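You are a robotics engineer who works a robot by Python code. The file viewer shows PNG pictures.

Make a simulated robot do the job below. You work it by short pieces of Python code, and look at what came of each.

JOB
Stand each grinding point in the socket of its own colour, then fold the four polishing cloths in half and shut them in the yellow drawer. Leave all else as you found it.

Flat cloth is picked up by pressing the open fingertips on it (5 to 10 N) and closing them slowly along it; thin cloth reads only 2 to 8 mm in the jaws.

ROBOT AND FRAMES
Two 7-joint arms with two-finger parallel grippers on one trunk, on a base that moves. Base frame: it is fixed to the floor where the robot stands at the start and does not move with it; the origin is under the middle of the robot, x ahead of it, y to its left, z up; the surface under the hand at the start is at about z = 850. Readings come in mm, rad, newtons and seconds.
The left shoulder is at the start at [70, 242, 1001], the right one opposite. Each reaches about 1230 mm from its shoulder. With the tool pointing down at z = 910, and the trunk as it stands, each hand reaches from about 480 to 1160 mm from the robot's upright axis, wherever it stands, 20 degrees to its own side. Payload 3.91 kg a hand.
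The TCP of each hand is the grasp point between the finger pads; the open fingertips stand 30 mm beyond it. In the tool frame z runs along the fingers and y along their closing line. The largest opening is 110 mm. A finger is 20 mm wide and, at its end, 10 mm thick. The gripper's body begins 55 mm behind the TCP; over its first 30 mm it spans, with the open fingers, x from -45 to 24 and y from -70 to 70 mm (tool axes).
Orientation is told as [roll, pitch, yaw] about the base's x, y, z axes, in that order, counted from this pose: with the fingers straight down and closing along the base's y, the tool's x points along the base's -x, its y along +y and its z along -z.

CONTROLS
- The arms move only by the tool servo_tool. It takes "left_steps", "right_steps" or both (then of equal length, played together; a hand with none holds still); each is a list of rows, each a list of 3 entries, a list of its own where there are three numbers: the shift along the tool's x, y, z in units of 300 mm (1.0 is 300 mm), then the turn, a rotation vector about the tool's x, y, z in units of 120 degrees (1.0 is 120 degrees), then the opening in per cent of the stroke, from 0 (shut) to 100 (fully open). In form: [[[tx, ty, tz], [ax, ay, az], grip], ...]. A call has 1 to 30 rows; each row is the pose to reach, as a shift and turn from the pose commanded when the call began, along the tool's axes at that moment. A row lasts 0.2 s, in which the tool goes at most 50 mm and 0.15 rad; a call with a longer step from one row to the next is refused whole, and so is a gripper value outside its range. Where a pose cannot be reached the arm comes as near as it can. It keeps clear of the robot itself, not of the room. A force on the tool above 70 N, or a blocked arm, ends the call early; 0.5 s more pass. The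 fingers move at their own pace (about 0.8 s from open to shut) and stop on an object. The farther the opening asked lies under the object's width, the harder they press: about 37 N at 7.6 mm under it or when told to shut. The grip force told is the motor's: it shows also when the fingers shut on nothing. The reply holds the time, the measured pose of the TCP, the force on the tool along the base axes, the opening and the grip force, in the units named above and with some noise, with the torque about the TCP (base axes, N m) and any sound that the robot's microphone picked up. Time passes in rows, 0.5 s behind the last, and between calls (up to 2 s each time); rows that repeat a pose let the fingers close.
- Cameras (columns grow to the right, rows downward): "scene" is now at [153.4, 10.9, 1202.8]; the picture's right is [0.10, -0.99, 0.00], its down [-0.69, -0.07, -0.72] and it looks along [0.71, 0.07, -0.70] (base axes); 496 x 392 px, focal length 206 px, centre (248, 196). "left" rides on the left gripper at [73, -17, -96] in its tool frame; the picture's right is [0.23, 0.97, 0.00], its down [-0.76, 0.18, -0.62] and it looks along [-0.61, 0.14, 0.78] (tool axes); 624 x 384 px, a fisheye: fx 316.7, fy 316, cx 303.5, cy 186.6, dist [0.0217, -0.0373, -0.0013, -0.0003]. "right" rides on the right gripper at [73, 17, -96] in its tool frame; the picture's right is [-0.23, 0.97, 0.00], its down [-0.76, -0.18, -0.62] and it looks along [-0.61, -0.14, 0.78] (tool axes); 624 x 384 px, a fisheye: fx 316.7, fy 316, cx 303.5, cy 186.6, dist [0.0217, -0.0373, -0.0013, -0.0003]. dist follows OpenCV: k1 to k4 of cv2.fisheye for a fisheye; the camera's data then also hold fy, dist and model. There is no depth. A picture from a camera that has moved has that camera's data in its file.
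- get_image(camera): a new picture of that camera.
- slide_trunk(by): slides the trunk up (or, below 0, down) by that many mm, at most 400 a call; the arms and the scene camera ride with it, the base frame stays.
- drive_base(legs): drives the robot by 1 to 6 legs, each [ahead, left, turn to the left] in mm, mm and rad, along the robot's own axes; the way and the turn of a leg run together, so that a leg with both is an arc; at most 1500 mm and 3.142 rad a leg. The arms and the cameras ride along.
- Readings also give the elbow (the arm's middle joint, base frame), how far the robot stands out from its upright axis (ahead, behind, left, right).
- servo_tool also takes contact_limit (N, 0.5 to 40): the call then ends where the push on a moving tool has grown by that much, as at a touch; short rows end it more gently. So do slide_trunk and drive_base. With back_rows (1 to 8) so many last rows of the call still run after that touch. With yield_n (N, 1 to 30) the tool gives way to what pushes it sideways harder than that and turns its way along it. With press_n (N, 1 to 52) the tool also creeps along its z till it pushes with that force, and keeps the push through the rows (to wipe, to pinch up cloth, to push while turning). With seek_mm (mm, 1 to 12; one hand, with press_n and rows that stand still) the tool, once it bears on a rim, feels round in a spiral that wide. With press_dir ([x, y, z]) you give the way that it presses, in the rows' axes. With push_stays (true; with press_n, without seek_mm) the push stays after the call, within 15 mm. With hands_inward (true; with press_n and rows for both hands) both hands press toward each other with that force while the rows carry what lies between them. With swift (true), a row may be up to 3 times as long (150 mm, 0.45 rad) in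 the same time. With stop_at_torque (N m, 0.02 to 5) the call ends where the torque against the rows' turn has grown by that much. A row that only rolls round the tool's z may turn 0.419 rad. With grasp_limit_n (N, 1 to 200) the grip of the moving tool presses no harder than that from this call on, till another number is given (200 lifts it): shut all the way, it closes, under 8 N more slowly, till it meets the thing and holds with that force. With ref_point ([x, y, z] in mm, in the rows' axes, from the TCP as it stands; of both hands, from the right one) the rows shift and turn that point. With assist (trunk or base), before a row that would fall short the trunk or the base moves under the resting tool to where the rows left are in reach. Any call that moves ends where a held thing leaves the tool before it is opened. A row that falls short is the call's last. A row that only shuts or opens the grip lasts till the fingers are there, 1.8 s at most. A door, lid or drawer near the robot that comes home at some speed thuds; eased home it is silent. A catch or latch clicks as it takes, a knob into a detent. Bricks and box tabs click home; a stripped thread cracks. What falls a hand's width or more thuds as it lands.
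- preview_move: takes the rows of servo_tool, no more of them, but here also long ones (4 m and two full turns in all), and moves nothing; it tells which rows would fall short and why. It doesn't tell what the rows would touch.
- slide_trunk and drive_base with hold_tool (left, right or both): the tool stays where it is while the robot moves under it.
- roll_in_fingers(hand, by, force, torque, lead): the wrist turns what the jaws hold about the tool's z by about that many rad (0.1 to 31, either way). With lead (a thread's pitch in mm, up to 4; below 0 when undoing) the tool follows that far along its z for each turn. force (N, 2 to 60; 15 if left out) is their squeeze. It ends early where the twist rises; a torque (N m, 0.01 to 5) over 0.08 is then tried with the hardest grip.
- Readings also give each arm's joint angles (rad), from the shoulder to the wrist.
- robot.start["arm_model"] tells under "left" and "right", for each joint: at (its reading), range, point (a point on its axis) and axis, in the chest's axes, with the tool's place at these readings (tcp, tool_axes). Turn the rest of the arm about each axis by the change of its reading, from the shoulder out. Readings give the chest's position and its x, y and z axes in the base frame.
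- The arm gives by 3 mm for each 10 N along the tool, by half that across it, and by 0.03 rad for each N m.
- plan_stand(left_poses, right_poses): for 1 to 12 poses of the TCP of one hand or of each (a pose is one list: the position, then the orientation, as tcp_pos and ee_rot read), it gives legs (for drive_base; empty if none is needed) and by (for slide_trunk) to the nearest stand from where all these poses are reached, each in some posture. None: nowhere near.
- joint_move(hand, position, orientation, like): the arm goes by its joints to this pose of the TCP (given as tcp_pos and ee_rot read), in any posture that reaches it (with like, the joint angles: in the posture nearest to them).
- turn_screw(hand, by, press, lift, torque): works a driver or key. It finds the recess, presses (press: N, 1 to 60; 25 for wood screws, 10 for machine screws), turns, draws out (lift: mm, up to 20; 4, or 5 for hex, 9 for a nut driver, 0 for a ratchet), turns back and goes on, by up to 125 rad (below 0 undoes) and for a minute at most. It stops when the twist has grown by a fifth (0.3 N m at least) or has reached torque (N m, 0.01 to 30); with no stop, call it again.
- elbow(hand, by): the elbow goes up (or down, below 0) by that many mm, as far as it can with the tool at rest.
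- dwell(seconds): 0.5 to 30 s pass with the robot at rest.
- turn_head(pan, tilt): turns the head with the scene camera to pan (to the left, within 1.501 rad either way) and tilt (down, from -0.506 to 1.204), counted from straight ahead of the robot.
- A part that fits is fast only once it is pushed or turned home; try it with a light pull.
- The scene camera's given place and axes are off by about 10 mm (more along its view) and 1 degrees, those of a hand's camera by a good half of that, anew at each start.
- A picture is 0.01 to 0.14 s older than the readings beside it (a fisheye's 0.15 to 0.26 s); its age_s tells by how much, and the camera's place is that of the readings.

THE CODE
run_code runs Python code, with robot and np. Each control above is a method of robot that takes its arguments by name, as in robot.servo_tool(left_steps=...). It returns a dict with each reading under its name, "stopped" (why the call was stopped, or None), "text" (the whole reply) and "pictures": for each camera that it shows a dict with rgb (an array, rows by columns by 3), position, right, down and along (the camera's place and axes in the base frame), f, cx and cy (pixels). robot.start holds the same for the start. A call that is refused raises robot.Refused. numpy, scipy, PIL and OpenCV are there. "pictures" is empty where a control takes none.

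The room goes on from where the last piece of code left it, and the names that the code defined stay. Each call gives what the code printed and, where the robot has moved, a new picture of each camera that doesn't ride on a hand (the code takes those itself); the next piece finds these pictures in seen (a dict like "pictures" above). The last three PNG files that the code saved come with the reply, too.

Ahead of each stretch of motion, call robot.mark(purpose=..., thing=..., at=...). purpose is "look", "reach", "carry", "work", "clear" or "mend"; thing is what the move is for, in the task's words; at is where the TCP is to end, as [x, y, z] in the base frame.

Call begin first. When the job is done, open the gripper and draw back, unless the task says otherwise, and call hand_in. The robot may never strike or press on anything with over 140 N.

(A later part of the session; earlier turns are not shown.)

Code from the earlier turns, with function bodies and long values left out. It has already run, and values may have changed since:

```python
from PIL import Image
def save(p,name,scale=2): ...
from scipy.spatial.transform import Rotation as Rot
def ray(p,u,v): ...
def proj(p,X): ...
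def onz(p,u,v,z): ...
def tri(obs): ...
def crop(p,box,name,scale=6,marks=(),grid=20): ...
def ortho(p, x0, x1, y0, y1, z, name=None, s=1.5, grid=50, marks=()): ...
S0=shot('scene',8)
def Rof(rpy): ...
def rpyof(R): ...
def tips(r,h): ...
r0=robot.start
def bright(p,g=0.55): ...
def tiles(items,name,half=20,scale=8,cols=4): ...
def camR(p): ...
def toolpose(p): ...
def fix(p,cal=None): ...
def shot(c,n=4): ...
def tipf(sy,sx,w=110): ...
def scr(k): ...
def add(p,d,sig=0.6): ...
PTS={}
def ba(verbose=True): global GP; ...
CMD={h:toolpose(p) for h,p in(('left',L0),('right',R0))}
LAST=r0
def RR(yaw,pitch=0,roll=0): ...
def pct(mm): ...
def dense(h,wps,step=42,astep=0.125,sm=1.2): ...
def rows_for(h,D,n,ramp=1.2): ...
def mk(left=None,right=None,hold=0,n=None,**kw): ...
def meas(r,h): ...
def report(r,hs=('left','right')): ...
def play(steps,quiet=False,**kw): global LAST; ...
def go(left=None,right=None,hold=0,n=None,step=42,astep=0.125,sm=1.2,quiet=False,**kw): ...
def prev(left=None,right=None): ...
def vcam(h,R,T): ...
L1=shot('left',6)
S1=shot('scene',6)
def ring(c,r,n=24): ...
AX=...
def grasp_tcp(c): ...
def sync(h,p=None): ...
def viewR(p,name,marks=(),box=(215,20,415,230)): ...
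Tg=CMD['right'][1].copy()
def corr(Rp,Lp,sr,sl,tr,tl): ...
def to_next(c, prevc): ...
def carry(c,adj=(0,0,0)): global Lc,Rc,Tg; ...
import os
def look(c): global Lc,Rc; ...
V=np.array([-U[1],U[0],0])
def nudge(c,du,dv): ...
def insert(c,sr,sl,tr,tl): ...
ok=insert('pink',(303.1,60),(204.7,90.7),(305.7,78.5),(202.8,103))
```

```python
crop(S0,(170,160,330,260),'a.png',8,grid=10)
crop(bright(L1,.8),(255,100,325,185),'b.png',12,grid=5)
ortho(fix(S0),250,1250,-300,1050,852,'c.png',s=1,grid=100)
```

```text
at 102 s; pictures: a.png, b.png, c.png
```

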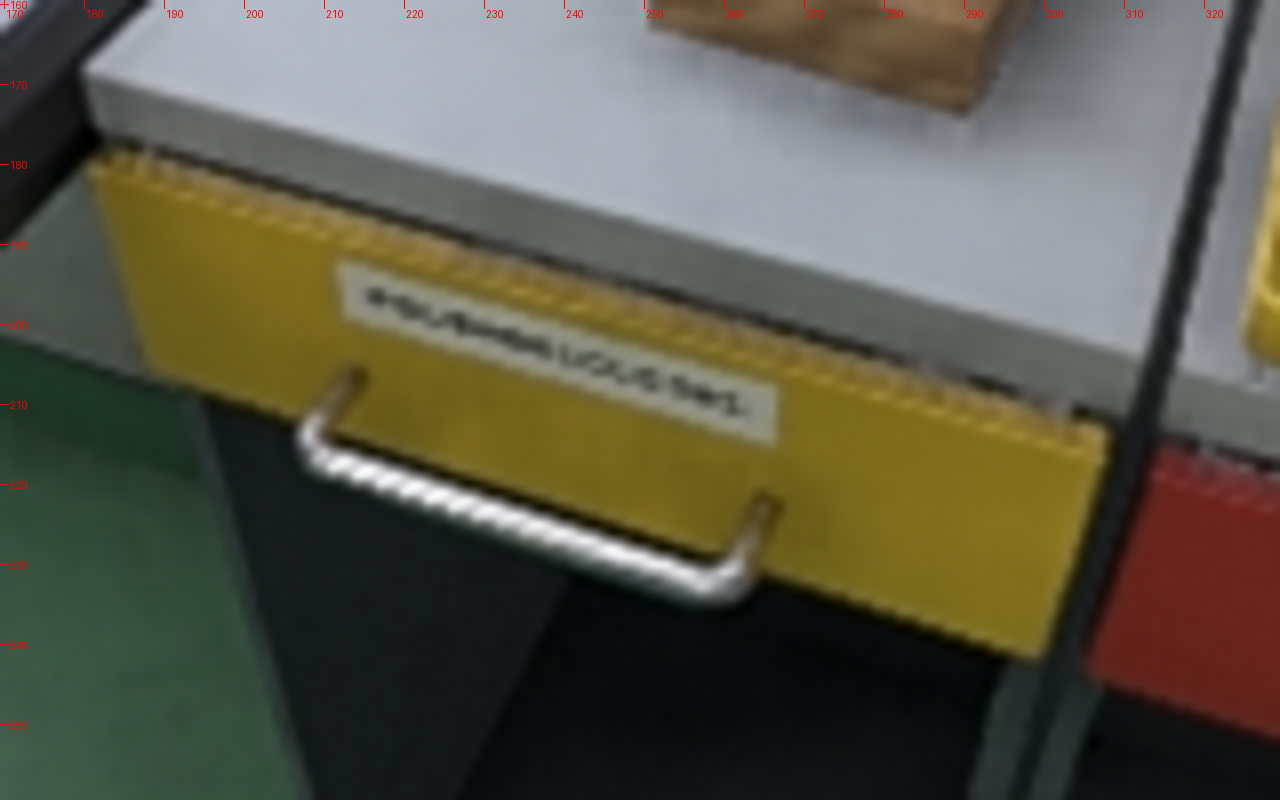

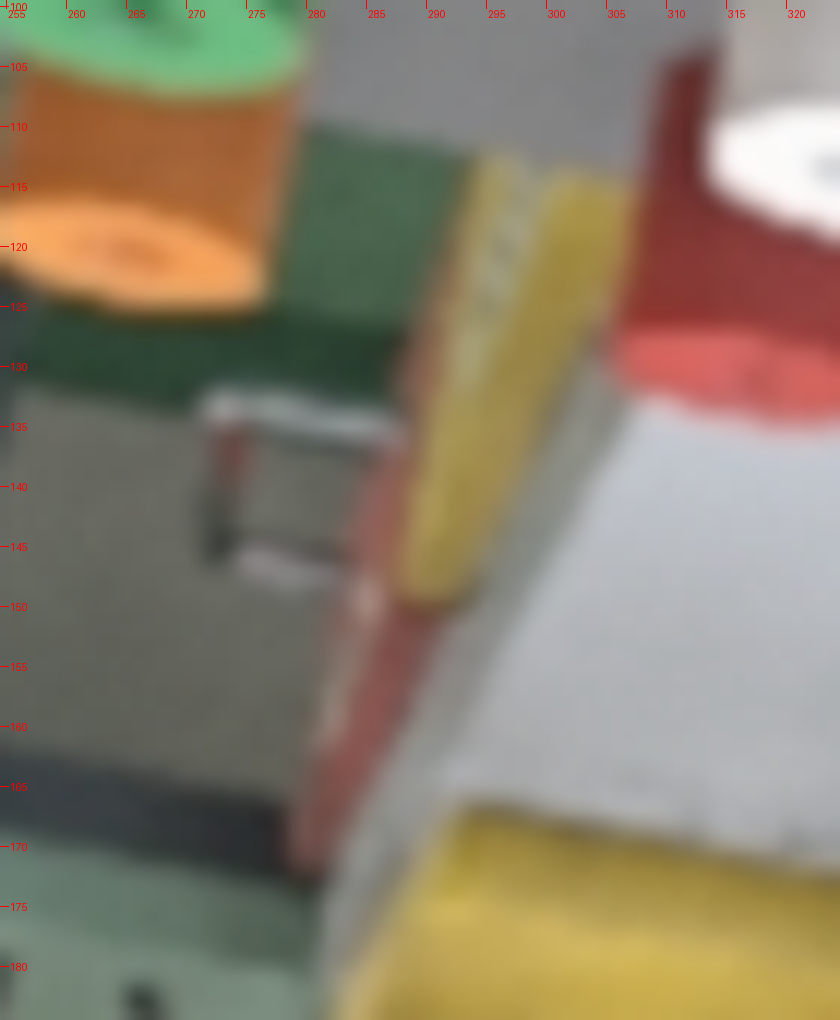

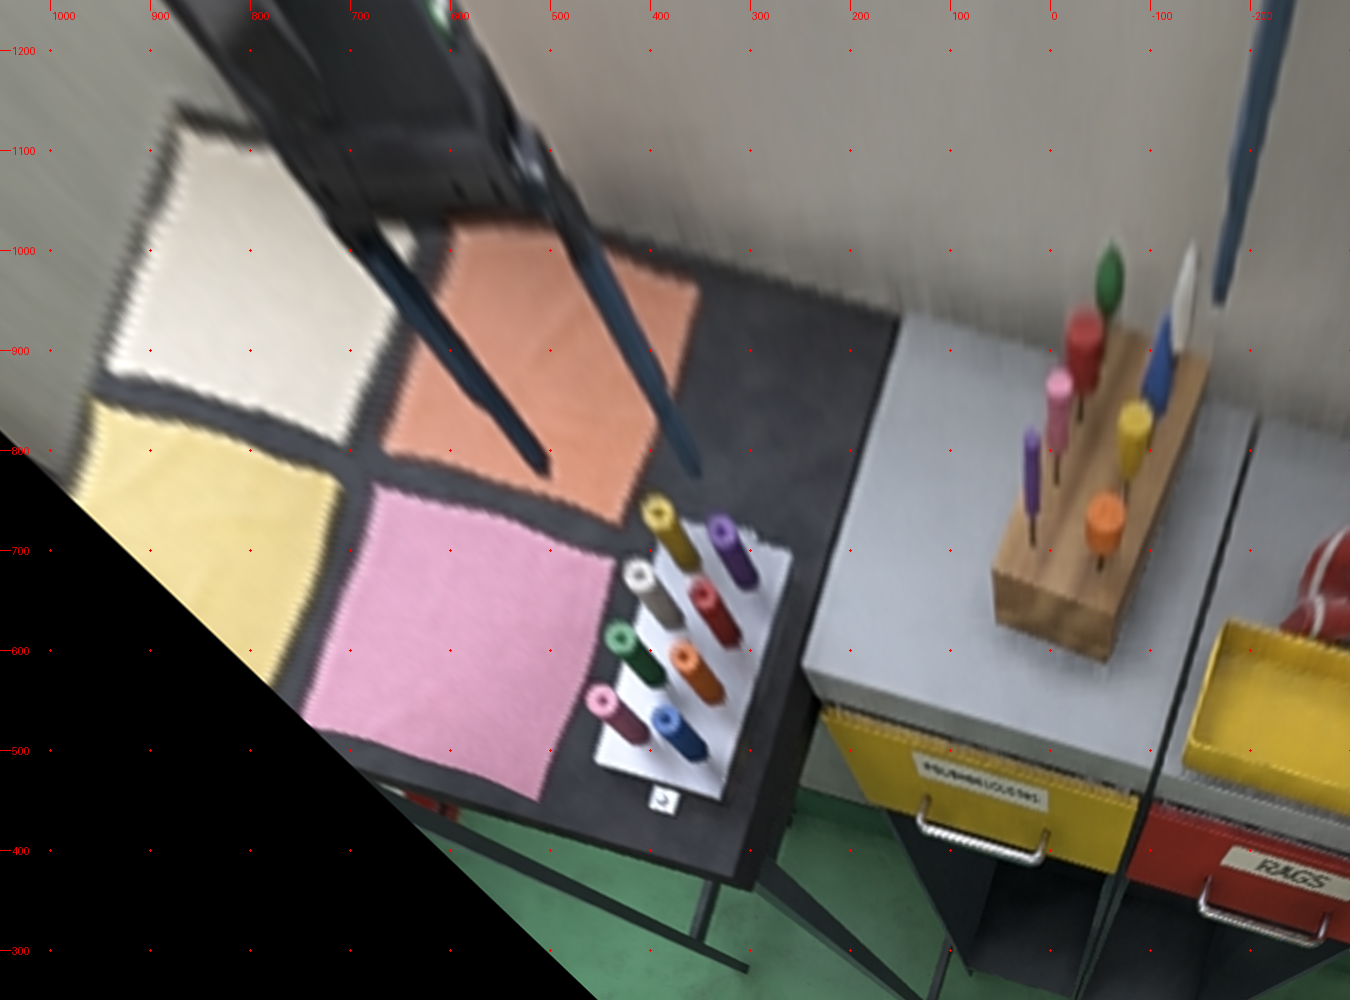

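```python
YAW=-15.9
U=np.array([np.cos(np.radians(YAW)),np.sin(np.radians(YAW)),0]);V=np.array([-U[1],U[0],0]);Z=np.array([0,0,1.])
FM=np.stack([U,V,Z],1)
def F(u,v,z): return FM@np.array([u,v,z],float)
def toF(X): return np.asarray(X)@FM
def onu(p,a,b,u):
    d=ray(p,a,b);return p['position']+d*(u-p['position']@U)/(d@U)
q=fix(S0)
for n,uv in dict(topNL=(180,168.3),topNR=(312.5,204.5),topFL=(235,115),topFR=(330,132),tableNR=(115.5,228)).items(): print(n,toF(onz(q,*uv,852)).round())
for u in(495,):
    for n,uv in dict(topBL=(181.7,176),topBR=(310.5,211.7)).items(): print(n,toF(onu(q,*uv,u)).round())
for u in(478,483,488):
    print(u,[(n,toF(onu(q,*uv,u)).round().tolist()) for n,uv in dict(fTL=(180.7,180.7),fTR=(307.3,216.3),fBL=(188.5,205.5),fBR=(299.5,242),pL=(213.7,206.3),pR=(265.3,222.5)).items()])
for z in(755,760,765,770): print(z,[toF(onz(q,*uv,z)).round().tolist() for uv in((210,217),(259,232.5))])
print([ (n,toF(tri([(fix(L1),*a),(q,*b)])[0]).round(),tri([(fix(L1),*a),(q,*b)])[1]) for n,a,b in(('fTR',(292,150),(307.3,216.3)),('redL',(286.5,136),(349.5,249.5)),('redLbar',(272.5,133.5),(349,261)))])
print('robot',toF([-1.4,1.9,0]))
def orthoF(p,u0,u1,v0,v1,z,name=None,s=1.5,grid=50,marks=()):
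    q=dict(p)
    for k in('position','right','down','along'): q[k]=toF(p[k])
    return ortho(q,u0,u1,v0,v1,z,name,s,grid,marks)
orthoF(fix(S1),250,950,350,1200,853,'a.png',s=1.5)
print(LAST['text'])
```

```text
topNL [494. 398. 852.]
topNR [489.  34. 852.]
topFL [864. 397. 852.]
topFR [856.  33. 852.]
tableNR [273. 405. 852.]
topBL [495. 402. 823.]
topBR [495.  33. 821.]
478 [('fTL', [478.0, 394.0, 821.0]), ('fTR', [478.0, 37.0, 821.0]), ('fBL', [478.0, 394.0, 717.0]), ('fBR', [478.0, 37.0, 710.0]), ('pL', [478.0, 298.0, 751.0]), ('pR', [478.0, 138.0, 749.0])]
483 [('fTL', [483.0, 399.0, 815.0]), ('fTR', [483.0, 37.0, 815.0]), ('fBL', [483.0, 399.0, 710.0]), ('fBR', [483.0, 37.0, 703.0]), ('pL', [483.0, 302.0, 745.0]), ('pR', [483.0, 139.0, 743.0])]
488 [('fTL', [488.0, 404.0, 810.0]), ('fTR', [488.0, 37.0, 810.0]), ('fBL', [488.0, 404.0, 703.0]), ('fBR', [488.0, 37.0, 696.0]), ('pL', [488.0, 305.0, 738.0]), ('pR', [488.0, 141.0, 736.0])]
755 [[436.0, 287.0, 755.0], [437.0, 142.0, 755.0]]
760 [[433.0, 284.0, 760.0], [433.0, 141.0, 760.0]]
765 [[429.0, 281.0, 765.0], [430.0, 140.0, 765.0]]
770 [[426.0, 279.0, 770.0], [427.0, 139.0, 770.0]]
[('fTR', array([488.,  37., 815.]), [array([-0.7, -1. ]), array([ 0.5, -1.2])]), ('redL', array([473., -80., 752.]), [array([-0. , -0.1]), array([ 0. , -0.1])]), ('redLbar', array([435., -78., 755.]), [array([0.6, 0.7]), array([-0.5,  1.1])])]
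robot [-1.86696035  1.44376558  0.        ]
t: 101.7
left_tcp_pos: [635.4, 528.5, 976.4]
left_ee_rot: [0.0, -0.789, -1.885]
left_contact_force: [0.8, -0.2, 1.4]
left_torque: [0.13, -0.01, -0.08]
left_gripper_width: 110.0
left_gripper_force: 0.0
left_joint angles: [1.658, 1.407, -1.449, 1.726, 2.407, -1.703, -1.422]
left_elbow: [194.0, 770.0, 1018.0]
right_tcp_pos: [496.4, 401.1, 930.6]
right_ee_rot: [0.009, -0.354, -0.323]
right_contact_force: [0.9, 0.4, 2.3]
right_torque: [0.01, 0.0, 0.0]
right_gripper_width: 18.9
right_gripper_force: 17.9
right_joint angles: [1.869, -0.26, -1.564, 1.67, -1.581, 1.684, -0.904]
right_elbow: [560.0, -68.0, 1154.0]
right joints allow a turn about the tool's z of: [3.84, -1.92]
trunk travel left (down, up): [-448.0, 492.0]
robot x, y, heading: [-1.4, 1.9, -0.007]
stands out: [740.0, 270.0, 850.0, 320.0]
chest position: [7.8, 7.0, 1001.8]
chest axes: [[1.0, -0.0001, -0.0078], [0.0001, 1.0, -0.0069], [0.0078, 0.0069, 0.9999]]
head pan, tilt: [0.103, 0.763]
stopped in row 12 (right hand): the force on the tool changed by as much as was asked; the commanded pose now lies on the row's line, as far along as the tool got
at 102 s; pictures: a.png
```

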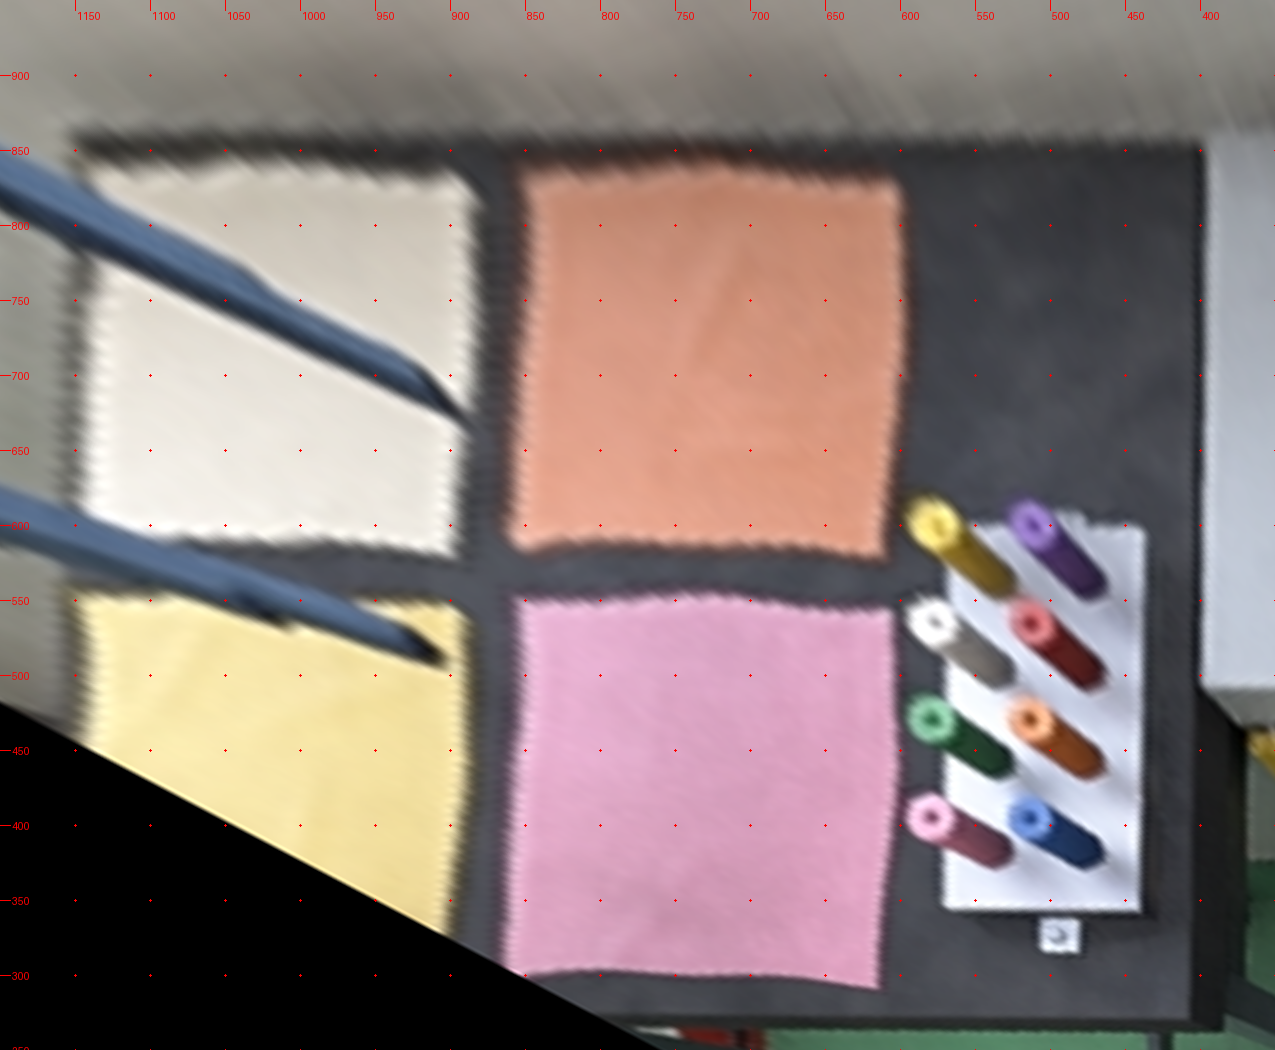

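```python
AM=r0['arm_model']
def fk(h,q,full=False):
    m=AM[h];R=np.eye(3);t=np.zeros(3);pts=[];axs=[]
    for i in range(7):
        p=R@np.array(m['point'][i])+t;a=R@np.array(m['axis'][i]);a/=np.linalg.norm(a);pts.append(p);axs.append(a)
        Ri=Rot.from_rotvec(a*(q[i]-m['at'][i])).as_matrix();R=Ri@R;t=Ri@(t-p)+p
    T=R@np.array(m['tcp'])+t;Rt=R@np.array(m['tool_axes']).T
    return (Rt,T,np.array(pts),np.array(axs)) if full else (Rt,T)
ch=np.array(LAST['chest position']);CA=np.array(LAST['chest axes']).T
for h in('left','right'):
    Rt,T=fk(h,LAST[h+'_joint angles']);print(ch+CA@T,LAST[h+'_tcp_pos'],np.degrees(rpyof(CA@Rt)).round(1))
def ik(h,R,T,q0,it=80):
    rg=np.array(AM[h]['range']);q=np.array(q0,float);ref=q.copy()
    for _ in range(it):
        Rt,Tt,p,a=fk(h,q,True);e=np.r_[T-Tt,300*Rot.from_matrix(R@Rt.T).as_rotvec()]
        if np.linalg.norm(e)<.5:break
        J=np.vstack([np.cross(a,Tt-p).T,300*a.T]);dq=J.T@np.linalg.solve(J@J.T+400*np.eye(6),e)
        q=np.clip(q+dq*min(1,.3/np.abs(dq).max()),rg[:,0],rg[:,1])
    return q,np.linalg.norm(e),np.minimum(q-rg[:,0],rg[:,1]-q)
def RH(h,tilt=0,yaw=0):
    # jaws close along the furniture's fore-aft axis, camera outside; tilt leans the hand's body toward the robot
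    return Rot.from_rotvec(-V*np.radians(tilt)).as_matrix()@RR(YAW+yaw+(-90 if h=='left' else 90))
print(toF(RH('right',30)[:,2]),toF(RH('right',30)[:,0]),toF(RH('left',30)[:,0]))
SG={'left':1,'right':-1}
def poses(h):
    s=SG[h]*80;P_=[('pink',F(425,731+s,883),RH(h)),('orange',F(711,729+s,883),RH(h)),('yellow',F(427,1018+s,883),RH(h)),('white',F(711,1015+s,883),RH(h)),
       ('over',F(430,470+s,1100),RH(h)),('lay0',F(420,210+s,880),RH(h,10)),('lay1',F(320,210+s,765),RH(h,35))]
    if h=='right':P_+=[('handle',F(432,217,760),RH(h,35)),('pulled',F(150,217,760),RH(h,35))]
    return P_
Q0={'left':[1.7,1.0,-1.55,1.9,1.7,-1.7,-0.6],'right':[1.8,0.9,-1.55,1.9,-1.5,1.7,-0.5]}
def test(su,sv,hd,dz):
    C=F(su,sv,1000+dz)+8*U;Rc_=Rot.from_euler('z',np.radians(YAW+hd)).as_matrix();out=[]
    for h in('left','right'):
        for n,T,R in poses(h):
            q,e,mg=ik(h,Rc_.T@R,Rc_.T@(T-C),Q0[h])
            if e>1 or mg.min()<.15 or q[3]<.5: out.append(f"{h[0]}:{n} e{e:.0f} j{mg.argmin()+1} m{mg.min():.2f} el{q[3]:.1f}")
    return out
for su,sv,hd,dz in((-200,620,0,0),(-200,620,0,100),(-250,620,0,100),(-200,660,0,100),(-220,660,-10,100),(-250,560,0,100),(-280,480,0,100),(-200,700,-15,100),(-180,660,0,150)):
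    print(su,sv,hd,dz,test(su,sv,hd,dz))
print(robot.plan_stand(**{h+'_poses':[list(map(float,np.r_[T,rpyof(R)])) for n,T,R in poses(h)] for h in('left','right')}))
```

```text
[626.99429022 527.6046067  983.08274555] [635.4, 528.5, 976.4] [   0.6  -45.  -108.4]
[487.93671309 400.10570278 935.74396043] [496.4, 401.1, 930.6] [  0.7 -20.7 -18.6]
[ 0.5       -0.        -0.8660254] [-0. -1. -0.] [ 0.  1. -0.]
-200 620 0 0 ['r:pink e7 j7 m0.00 el2.0', 'r:yellow e0 j7 m0.00 el1.6', 'r:white e0 j2 m0.11 el0.6', 'r:lay1 e0 j4 m0.07 el2.4', 'r:pulled e224 j4 m0.00 el2.5']
-200 620 0 100 ['r:pink e27 j7 m0.00 el2.0', 'r:yellow e4 j7 m0.00 el1.6', 'r:white e0 j2 m0.12 el0.6', 'r:lay1 e0 j4 m0.14 el2.4', 'r:pulled e147 j4 m0.00 el2.5']
-250 620 0 100 ['r:pink e0 j7 m0.00 el1.9', 'r:yellow e15 j7 m0.00 el1.4', 'r:white e77 j2 m0.00 el0.1', 'r:pulled e96 j4 m0.00 el2.5']
-200 660 0 100 ['r:pink e16 j7 m0.00 el2.1', 'r:yellow e5 j7 m0.00 el1.6', 'r:pulled e111 j4 m0.00 el2.5']
-220 660 -10 100 ['r:pink e0 j7 m0.06 el1.9', 'r:yellow e10 j7 m0.00 el1.5', 'r:white e144 j2 m0.00 el0.3', 'r:pulled e57 j4 m0.00 el2.5']
-250 560 0 100 ['r:pink e11 j7 m0.00 el1.8', 'r:yellow e11 j7 m0.00 el1.3', 'r:white e199 j2 m0.03 el0.4', 'r:pulled e131 j4 m0.00 el2.5']
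-280 480 0 100 ['r:pink e4 j7 m0.00 el1.7', 'r:yellow e0 j2 m0.04 el1.0', 'r:white e235 j2 m0.00 el0.0', 'r:pulled e112 j4 m0.00 el2.5']
-200 700 -15 100 ['r:pink e0 j7 m0.10 el1.9', 'r:yellow e10 j7 m0.00 el1.6', 'r:white e109 j2 m0.00 el0.5', 'r:pulled e21 j4 m0.00 el2.5']
-180 660 0 150 ['r:pink e21 j7 m0.00 el2.1', 'r:yellow e29 j7 m0.00 el1.7', 'r:pulled e76 j4 m0.00 el2.5']
{'stopped': None, 'text': 'legs: [[225.0, 675.0, 0.0], [0.0, 0.0, -0.524]]\nby: 400.0', 'legs': [[225.0, 675.0, 0.0], [0.0, 0.0, -0.524]], 'by': 400.0, 'pictures': {}}
at 102 s; pictures: scene
```

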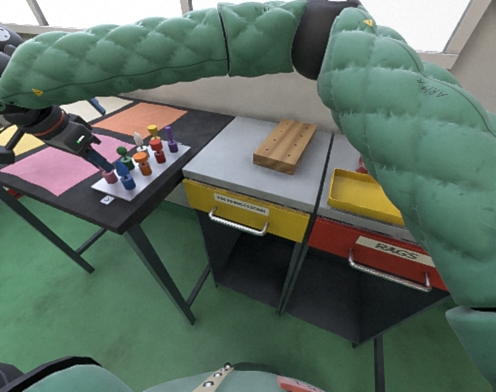

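```python
RY={'left':-90,'right':90}
def RH(h,tilt=0,yaw=0):
    return Rot.from_rotvec(-V*np.radians(tilt)).as_matrix()@RR(YAW+yaw+RY[h])
def score(su,sv,hd,dz):
    C=F(su,sv,1000+dz);Rc_=Rot.from_euler('z',np.radians(YAW+hd)).as_matrix();w=(9,'')
    for h in('right','left'):
        for n,T,R in poses(h):
            q0=list(Q0[h])
            if h=='right':q0[6]=-2.6 if RY[h]>0 else 0
            q,e,mg=ik(h,Rc_.T@R,Rc_.T@(T-C),q0,40)
            s=min(mg.min(),(q[3]-.3))-e/100*(e>1)
            if s<w[0]:w=(s,f"{h[0]}:{n} j{mg.argmin()+1} el{q[3]:.1f}")
            if w[0]<-.1:return w
    return w
import itertools,time
for ry in(90,-90):
    RY['right']=ry;res=[];t0=time.time()
    for su,sv,hd,dz in itertools.product((-120,-180,-240),(560,640,720),(-15,0,15),(150,300)):
        res.append((score(su,sv,hd,dz),su,sv,hd,dz))
    res.sort(reverse=True);print(ry,time.time()-t0)
    for r_ in res[:6]:print('  ',round(r_[0][0],2),r_[0][1],r_[1:])
```

```text
90 0.43973302841186523
   -0.13 r:pink j7 el2.1 (-180, 640, 15, 300)
   -0.18 r:pink j7 el2.2 (-120, 640, 0, 150)
   -0.19 r:pink j7 el2.1 (-120, 720, 0, 300)
   -0.22 r:pink j7 el2.4 (-120, 720, 15, 150)
   -0.25 r:pink j7 el2.2 (-180, 640, 15, 150)
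   -0.26 r:pink j7 el1.9 (-180, 560, 0, 300)
-90 0.7027208805084229
   0.04 r:pulled j4 el2.5 (-240, 720, 0, 150)
   -0.14 r:pulled j4 el2.5 (-180, 720, 0, 150)
   -0.18 r:white j4 el0.1 (-240, 560, 15, 300)
   -0.18 r:lay1 j5 el2.0 (-180, 720, 0, 300)
   -0.18 r:pulled j4 el2.5 (-120, 720, -15, 150)
   -0.19 r:pulled j4 el2.5 (-180, 720, 15, 150)
at 102 s; pictures: none, as the robot has not moved
```

```python
def ik(h,R,T,q0,it=150):
    rg=np.array(AM[h]['range']);q=np.array(q0,float)
    for k in range(it):
        Rt,Tt,p,a=fk(h,q,True);e=np.r_[T-Tt,300*Rot.from_matrix(R@Rt.T).as_rotvec()]
        J=np.vstack([np.cross(a,Tt-p).T,300*a.T]);Jp=J.T@np.linalg.inv(J@J.T+100*np.eye(6))
        g=np.maximum(0,.4-(q-rg[:,0]))-np.maximum(0,.4-(rg[:,1]-q));g[2]+=0.05*(-1.55-q[2])
        n=np.linalg.svd(J)[2][-1];dn=n*(n@g)*.5;dq=Jp@e+dn
        if np.linalg.norm(e)<.5 and np.abs(dn).max()<2e-3:break
        q=np.clip(q+dq*min(1,.2/np.abs(dq).max()),rg[:,0],rg[:,1])
    return q,np.linalg.norm(e),np.minimum(q-rg[:,0],rg[:,1]-q)
def detail(su,sv,hd,dz):
    C=F(su,sv,1000+dz);Rc_=Rot.from_euler('z',np.radians(YAW+hd)).as_matrix();print('stand',su,sv,hd,dz,RY)
    for h in('right','left'):
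        for n,T,R in poses(h):
            q0=list(Q0[h])
            if h=='right':q0[6]=-2.6 if RY[h]>0 else 0
            q,e,mg=ik(h,Rc_.T@R,Rc_.T@(T-C),q0);el=toF(C+Rc_@fk(h,q,True)[2][3])
            print('  ',h[0],n.ljust(7),q.round(2),'e',round(e),'m',mg.min().round(2),'elbow',el.round())
RY['right']=90;detail(-180,640,0,200)
RY['right']=-90;detail(-180,640,0,200)
```

```text
stand -180 640 0 200 {'left': -90, 'right': 90}
   r pink    [ 1.72  0.45 -2.01  2.03 -1.6   1.18 -3.  ] e 48 m 0.0 elbow [ 379.  191. 1265.]
   r orange  [ 1.5   0.32 -1.73  1.29 -1.58  1.39 -3.  ] e 220 m 0.0 elbow [ 405.  263. 1164.]
   r yellow  [ 1.54 -0.03 -1.79  1.6  -1.6   1.36 -3.  ] e 23 m 0.0 elbow [ 420.  449. 1180.]
   r white   [ 1.45 -0.22 -1.67  0.74 -1.59  1.44 -3.  ] e 225 m 0.0 elbow [ 397.  550. 1139.]
   r over    [ 1.54  1.02 -1.36  2.16 -1.47  1.74 -3.  ] e 167 m 0.0 elbow [ 197.  -44. 1202.]
   r lay0    [ 1.91  1.43 -2.23  2.09 -1.81  1.14 -3.  ] e 301 m 0.0 elbow [ -11. -135. 1215.]
   r lay1    [-0.01  1.64 -0.73  2.27 -2.78  0.68 -3.  ] e 114 m 0.0 elbow [ -91. -145. 1210.]
   r handle  [ 1.79  1.23 -2.5   2.16 -2.73  0.77 -3.  ] e 47 m 0.0 elbow [  87. -105. 1217.]
   r pulled  [ 0.64  1.68 -1.7   2.51 -2.86  0.92 -3.  ] e 153 m 0.0 elbow [-135. -145. 1213.]
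   l pink    [ 1.45  0.88 -1.71  2.15  1.39 -1.42 -0.28] e 0 m 0.37 elbow [ 252. 1274. 1156.]
   l orange  [ 1.46  0.58 -1.65  1.4   1.51 -1.42 -0.74] e 0 m 0.59 elbow [ 351. 1148. 1151.]
   l yellow  [ 1.44  1.34 -1.7   2.06  1.43 -1.37 -0.83] e 0 m 0.46 elbow [  41. 1399. 1178.]
   l white   [ 1.45  0.88 -1.64  1.32  1.54 -1.4  -1.12] e 0 m 0.61 elbow [ 252. 1275. 1158.]
   l over    [ 1.71  0.38 -1.55  1.95  1.72 -1.59 -0.  ] e 0 m 0.42 elbow [ 391. 1049. 1276.]
   l lay0    [ 1.4  -0.11 -1.67  1.57  1.24 -1.51  0.13] e 0 m 0.3 elbow [ 408.  788. 1114.]
   l lay1    [ 1.2  -0.17 -1.85  1.73  0.62 -1.67  0.41] e 0 m 0.23 elbow [ 371.  757. 1006.]
stand -180 640 0 200 {'left': -90, 'right': -90}
   r pink    [ 1.47  0.52 -1.73  2.03 -1.73  1.42 -0.04] e 0 m 0.49 elbow [ 367.  160. 1152.]
   r orange  [ 1.47  0.32 -1.67  1.29 -1.62  1.42 -0.6 ] e 0 m 0.59 elbow [ 404.  261. 1149.]
   r yellow  [ 1.47 -0.02 -1.71  1.6  -1.67  1.43  0.06] e 0 m 0.38 elbow [ 418.  443. 1145.]
   r white   [ 1.43 -0.22 -1.63  0.73 -1.63  1.46 -0.61] e 0 m 0.18 elbow [ 396.  550. 1132.]
   r over    [ 1.74  1.03 -1.59  2.16 -1.42  1.63 -0.43] e 0 m 0.35 elbow [ 188.  -47. 1256.]
   r lay0    [ 1.42  1.45 -1.7   2.09 -1.83  1.21 -0.88] e 0 m 0.42 elbow [ -21. -136. 1182.]
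   r lay1    [ 1.19  1.61 -1.9   2.27 -2.73  0.7  -0.34] e 0 m 0.14 elbow [-113. -145. 1185.]
   r handle  [ 0.94  1.34 -1.51  2.16 -2.63  0.89 -0.35] e 0 m 0.23 elbow [  10. -122. 1110.]
   r pulled  [ 1.24  1.71 -2.26  2.51 -2.86  0.89 -0.04] e 121 m 0.0 elbow [-171. -143. 1193.]
   l pink    [ 1.45  0.88 -1.71  2.15  1.39 -1.42 -0.28] e 0 m 0.37 elbow [ 252. 1274. 1156.]
   l orange  [ 1.46  0.58 -1.65  1.4   1.51 -1.42 -0.74] e 0 m 0.59 elbow [ 351. 1148. 1151.]
   l yellow  [ 1.44  1.34 -1.7   2.06  1.43 -1.37 -0.83] e 0 m 0.46 elbow [  41. 1399. 1178.]
   l white   [ 1.45  0.88 -1.64  1.32  1.54 -1.4  -1.12] e 0 m 0.61 elbow [ 252. 1275. 1158.]
   l over    [ 1.71  0.38 -1.55  1.95  1.72 -1.59 -0.  ] e 0 m 0.42 elbow [ 391. 1049. 1276.]
   l lay0    [ 1.4  -0.11 -1.67  1.57  1.24 -1.51  0.13] e 0 m 0.3 elbow [ 408.  788. 1114.]
   l lay1    [ 1.2  -0.17 -1.85  1.73  0.62 -1.67  0.41] e 0 m 0.23 elbow [ 371.  757. 1006.]
at 102 s; pictures: none, as the robot has not moved
```

```python
RY['right']=-90
def poses(h):
    s=SG[h]*85;P_=[('pink',F(425,731+s,883),RH(h)),('orange',F(711,729+s,883),RH(h)),('yellow',F(427,1018+s,883),RH(h)),('white',F(711,1015+s,883),RH(h)),
       ('over',F(430,470+s,1100),RH(h)),('lay0',F(420,210+s,880),RH(h,10)),('lay1',F(310,210+s,765),RH(h,28))]
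    if h=='right':P_+=[('handle',F(432,217,765),RH(h,28)),('pulled',F(150,217,768),RH(h,10))]
    return P_
def score(su,sv,hd,dz):
    C=F(su,sv,1000+dz);Rc_=Rot.from_euler('z',np.radians(YAW+hd)).as_matrix();w=(9,'')
    for h in('right','left'):
        for n,T,R in poses(h):
            q0=list(Q0[h]);q0[6]=0
            q,e,mg=ik(h,Rc_.T@R,Rc_.T@(T-C),q0,60)
            s=min(mg.min(),(q[3]-.3))-e/100*(e>1)
            if s<w[0]:w=(s,f"{h[0]}:{n} j{mg.argmin()+1} el{q[3]:.1f}")
            if w[0]<-.1:return w
    return w
res=[(score(*a),)+a for a in itertools.product((-140,-180,-220,-260),(600,650,700,750),(-20,-10,0,10),(100,200,300))]
res.sort(reverse=True)
for r_ in res[:12]:print('  ',round(r_[0][0],2),r_[0][1],r_[1:])
detail(*res[0][1:])
```

```text
0.21 r:white j2 el0.9 (-140, 750, -10, 300)
   0.19 r:pulled j4 el2.3 (-180, 700, 0, 300)
   0.19 l:lay0 j2 el1.3 (-220, 700, 0, 300)
   0.15 r:pulled j4 el2.4 (-180, 750, -10, 200)
   0.14 r:pulled j4 el2.4 (-180, 650, 0, 300)
   0.13 r:white j2 el0.7 (-180, 750, -10, 300)
   0.12 r:lay1 j5 el2.1 (-140, 700, 0, 300)
   0.11 r:pulled j4 el2.4 (-140, 750, -10, 200)
   0.11 r:white j2 el0.8 (-140, 700, -10, 300)
   0.1 r:white j2 el0.4 (-260, 700, 0, 200)
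   0.1 r:pulled j4 el2.4 (-220, 700, 0, 200)
   0.1 r:white j2 el0.6 (-220, 750, -10, 100)
stand -140 750 -10 300 {'left': -90, 'right': -90}
   r pink    [ 1.31  0.54 -1.76  2.04 -1.91  1.39 -0.2 ] e 0 m 0.48 elbow [ 293.  174. 1176.]
   r orange  [ 1.38  0.28 -1.72  1.29 -1.69  1.33 -0.7 ] e 0 m 0.68 elbow [ 371.  299. 1197.]
   r yellow  [ 1.35 -0.   -1.81  1.72 -1.82  1.37  0.03] e 0 m 0.4 elbow [ 404.  445. 1181.]
   r white   [ 1.3  -0.19 -1.63  0.92 -1.77  1.41 -0.61] e 0 m 0.21 elbow [ 399.  548. 1161.]
   r over    [ 1.6   1.04 -1.64  2.14 -1.57  1.53 -0.64] e 0 m 0.37 elbow [ 103.    6. 1309.]
   r lay0    [ 1.27  1.32 -1.69  1.88 -1.85  1.06 -1.11] e 0 m 0.63 elbow [ -51.  -35. 1248.]
   r lay1    [ 0.94  1.46 -1.7   2.   -2.46  0.55 -0.72] e 0 m 0.4 elbow [-139.  -39. 1240.]
   r handle  [ 1.04  1.21 -1.7   1.92 -2.44  0.73 -0.63] e 0 m 0.42 elbow [ -19.  -20. 1185.]
   r pulled  [ 0.82  1.55 -1.71  2.27 -2.41  0.83 -0.69] e 0 m 0.24 elbow [-184.  -38. 1263.]
   l pink    [ 1.25  0.88 -1.72  2.2   1.18 -1.38 -0.02] e 0 m 0.32 elbow [ 379. 1302. 1183.]
   l orange  [ 1.36  0.69 -1.7   1.54  1.42 -1.31 -0.52] e 0 m 0.7 elbow [ 441. 1213. 1209.]
   l yellow  [ 1.2   1.43 -1.7   2.21  1.22 -1.22 -0.55] e 0 m 0.3 elbow [ 156. 1481. 1258.]
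   l white   [ 1.34  1.06 -1.69  1.56  1.46 -1.25 -0.88] e 0 m 0.75 elbow [ 324. 1375. 1232.]
   l over    [ 1.59  0.38 -1.63  1.99  1.58 -1.52  0.21] e 0 m 0.49 elbow [ 499. 1050. 1316.]
   l lay0    [ 1.23 -0.12 -1.66  1.42  1.08 -1.51  0.19] e 0 m 0.28 elbow [ 439.  790. 1124.]
   l lay1    [ 0.96 -0.18 -1.74  1.48  0.52 -1.65  0.35] e 0 m 0.22 elbow [361. 771. 997.]
at 102 s; pictures: none, as the robot has not moved
```

```python
BOX={'points':([360,450,850],[565,545,945]),'table':([272,403,820],[860,1160,853]),'cab':([492,34,0],[860,398,853])}
def clear(pts):
    out={}
    for n,(lo,hi) in BOX.items():
        m=1e9
        for a,b,ra,rb in((pts[1],pts[3],85,75),(pts[3],pts[5],65,50)):
            for t in np.linspace(0,1,25):
                X=a+(b-a)*t;m=min(m,np.linalg.norm(X-np.clip(X,lo,hi))-(ra+(rb-ra)*t))
        out[n]=round(m)
    return out
def laytest(su,sv,hd,dz):
    C=F(su,sv,1000+dz);Rc_=Rot.from_euler('z',np.radians(YAW+hd)).as_matrix();o=[]
    for h in('left','right'):
        mm=9;cl=999
        for u,z,tl in((420,885,5),(390,840,15),(350,795,25),(300,762,28)):
            q0=list(Q0[h]);q0[6]=0
            q,e,mg=ik(h,Rc_.T@RH(h,tl),Rc_.T@(F(u,210+SG[h]*85,z)-C),q0);pts=toF(C+fk(h,q,True)[2]@Rc_.T)
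            mm=min(mm,mg.min()-(e>1)*e/100);cl=min(cl,min(clear(pts).values()))
        o.append((h[0],round(mm,2),cl,pts[3].round().tolist()))
    print((su,sv,hd,dz),o,'| all:',score(su,sv,hd,dz))
for a in((-180,700,0,300),(-220,700,0,200),(-260,700,0,200),(-260,600,0,200),(-260,520,0,200),(-290,480,0,200),(-290,480,10,200),(-260,480,15,200),(-330,400,0,200),(-260,600,15,200),(-220,600,15,250),(-290,480,0,100),(-290,480,0,300)): laytest(*a)
```

```text
(-180, 700, 0, 300) [('l', np.float64(0.19), 25, [271.0, 791.0, 956.0]), ('r', np.float64(0.18), 178, [-91.0, -84.0, 1270.0])] | all: (np.float64(0.18736320456813083), 'r:pulled j4 el2.3')
(-220, 700, 0, 200) [('l', np.float64(0.18), 17, [305.0, 785.0, 969.0]), ('r', np.float64(0.37), 178, [-158.0, -86.0, 1194.0])] | all: (np.float64(0.09724292475681251), 'r:pulled j4 el2.4')
(-260, 700, 0, 200) [('l', np.float64(0.18), 32, [263.0, 792.0, 960.0]), ('r', np.float64(0.44), 178, [-169.0, -85.0, 1180.0])] | all: (np.float64(0.1038636331213299), 'r:white j2 el0.4')
(-260, 600, 0, 200) [('l', np.float64(0.36), 33, [297.0, 785.0, 989.0]), ('r', np.float64(0.32), 178, [-118.0, -178.0, 1155.0])] | all: (np.float64(-1.440893039259275), 'r:white j2 el0.1')
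(-260, 520, 0, 200) [('l', np.float64(0.48), 40, [321.0, 769.0, 1049.0]), ('r', np.float64(0.26), 178, [-67.0, -244.0, 1123.0])] | all: (np.float64(-2.1856900456564747), 'r:white j2 el0.1')
(-290, 480, 0, 200) [('l', np.float64(0.52), 47, [288.0, 776.0, 1047.0]), ('r', np.float64(0.29), 178, [-48.0, -266.0, 1106.0])] | all: (np.float64(-2.6950083624956767), 'r:white j2 el0.1')
(-290, 480, 10, 200) [('l', np.float64(0.38), 57, [244.0, 781.0, 1044.0]), ('r', np.float64(0.22), 178, [-19.0, -262.0, 1149.0])] | all: (np.float64(-1.3048021643982406), 'r:white j2 el0.0')
(-260, 480, 15, 200) [('l', np.float64(0.3), 40, [213.0, 795.0, 951.0]), ('r', np.float64(0.14), 178, [15.0, -259.0, 1184.0])] | all: (np.float64(-0.7178390109845247), 'r:white j4 el0.0')
(-330, 400, 0, 200) [('l', np.float64(0.56), 60, [228.0, 783.0, 1038.0]), ('r', np.float64(0.34), 178, [0.0, -301.0, 1088.0])] | all: (np.float64(-0.9708369762659546), 'r:orange j2 el0.0')
(-260, 600, 15, 200) [('l', np.float64(0.08), 26, [197.0, 795.0, 920.0]), ('r', np.float64(0.25), 178, [-94.0, -160.0, 1206.0])] | all: (np.float64(-0.0579023221611853), 'r:pulled j4 el2.5')
(-220, 600, 15, 250) [('l', np.float64(0.1), 21, [197.0, 795.0, 913.0]), ('r', np.float64(0.1), 178, [-50.0, -160.0, 1248.0])] | all: (np.float64(0.013582293574682769), 'r:pulled j4 el2.5')
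(-290, 480, 0, 100) [('l', np.float64(0.5), 40, [308.0, 772.0, 1046.0]), ('r', np.float64(0.19), 178, [-61.0, -277.0, 1052.0])] | all: (np.float64(-2.700915590190846), 'r:white j2 el0.1')
(-290, 480, 0, 300) [('l', np.float64(0.55), 55, [247.0, 780.0, 1049.0]), ('r', np.float64(0.19), 178, [-47.0, -249.0, 1141.0])] | all: (np.float64(-0.3439078910519629), 'r:orange j4 el0.0')
at 102 s; pictures: none, as the robot has not moved
```

```python
R_,T_=CMD['right']
robot.mark(purpose='clear',thing='pink grinding point',at=(T_+[0,0,200]).tolist())
go(right=[(T_,R_,pct(36))],n=1,grasp_limit_n=200)
def after(r):
    global LAST
    LAST=r
    for h in('left','right'):CMD[h]=meas(r,h)
    report(r);print(r['robot x, y, heading'],toF(r['robot x, y, heading'][:2]+[0]).round(),r['trunk travel left (down, up)'],r['stands out'])
after(robot.slide_trunk(by=200))
S2=shot('scene',6)
robot.mark(purpose='look',thing='polishing cloths',at=CMD['left'][1].tolist())
after(robot.turn_head(pan=1.25,tilt=0.8))
S3=shot('scene',6);save(S2,'a.png',2.5);save(S3,'b.png',2.5)
```

```text
t 102.3 stopped: None
  right [496.6, 401.1, 929.7] [  0.4 -20.3 -18.4] F [0.2, 0.0, 0.3] w 35.8 gf 0.2
  > right joints allow a turn about the tool's z of: [3.84, -1.92]
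t 105.6 stopped: None
  left [635.4, 529.5, 1175.3] [  -0.1  -45.2 -108. ] F [0.7, 0.0, 1.3] w 110.0 gf 0.1
  right [496.5, 401.8, 1129.1] [  0.4 -20.2 -18.4] F [0.0, 0.3, -0.2] w 35.8 gf 0.0
[-1.4, 1.9, -0.007] [-2.  1.  0.] [-648.0, 292.0] [740.0, 270.0, 860.0, 320.0]
t 107.3 stopped: None
  left [635.4, 528.5, 1176.2] [   0.   -45.2 -108. ] F [0.6, -0.2, 1.3] w 110.0 gf 0.1
  right [496.5, 401.7, 1130.3] [  0.4 -20.3 -18.4] F [0.3, 0.3, -0.1] w 35.8 gf 0.0
[-1.4, 1.9, -0.007] [-2.  1.  0.] [-648.0, 292.0] [740.0, 270.0, 860.0, 320.0]
at 107 s; pictures: scene, a.png, b.png
```

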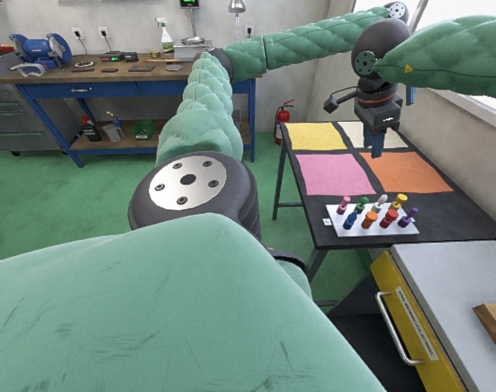

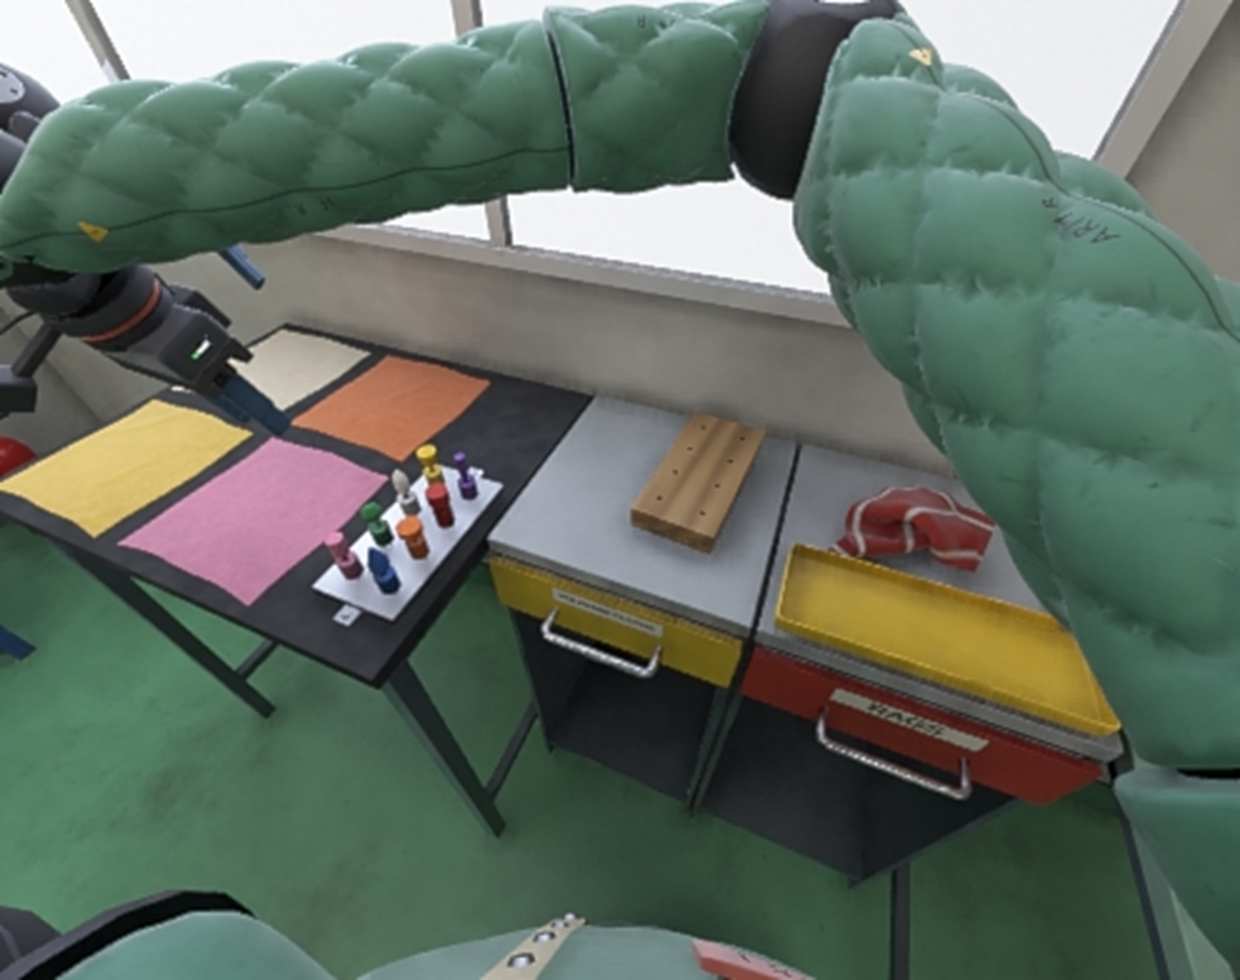

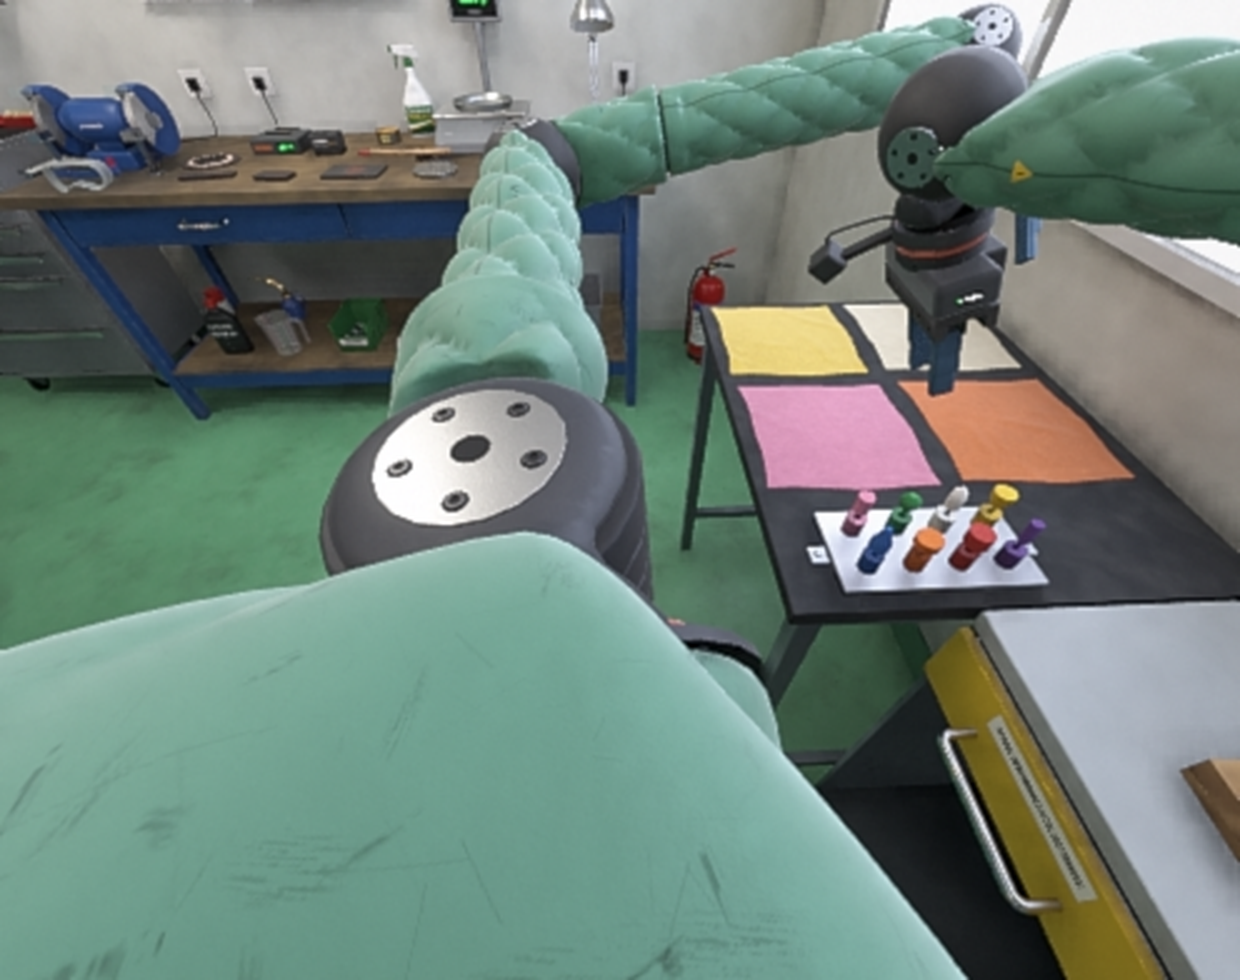

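```python
q3,q2,q0=fix(S3),fix(S2),fix(S0)
print('bench legs',[toF(onz(q3,a/2.5,b/2.5,0)).round() for a,b in((630,403),(203,415))],'top',[toF(onz(q3,a/2.5,b/2.5,900)).round() for a,b in((655,185),(5,198))])
# sill: the plane through the camera and a sill edge, in (u,z)
def uz(q,a,b):
    d=toF(ray(q,a,b));c=toF(q['position']);return c[0],c[2],d[2]/d[0]
def cross(l1,l2):
    u=(l2[1]-l1[1]+l1[2]*l1[0]-l2[2]*l2[0])/(l1[2]-l2[2]);return round(u),round(l1[1]+l1[2]*(u-l1[0]))
crop(S0,(215,20,285,80),'/tmp/1.png',10,grid=5);crop(S2,(215,85,285,145),'/tmp/2.png',10,grid=5)
Image.fromarray(np.hstack([np.array(Image.open(f'/tmp/{i}.png')) for i in(1,2)])).save('a.png')
crop(S2,(190,215,305,285),'/tmp/1.png',7,grid=10);crop(S3,(360,280,430,375),'/tmp/2.png',7,grid=10)
A=Image.new('RGB',(1300,670));A.paste(Image.open('/tmp/1.png'),(0,0));A.paste(Image.open('/tmp/2.png'),(810,0));A.save('b.png');os.remove('/tmp/1.png');os.remove('/tmp/2.png')
orthoF(q3,250,900,400,1200,853,'c.png',s=1.5)
```

```text
bench legs [array([ 175., 1937.,    0.]), array([-1692.,  1970.,     0.])] top [array([ 238., 1804.,  900.]), array([-1671.,  1853.,   900.])]
at 107 s; pictures: a.png, b.png, c.png
```

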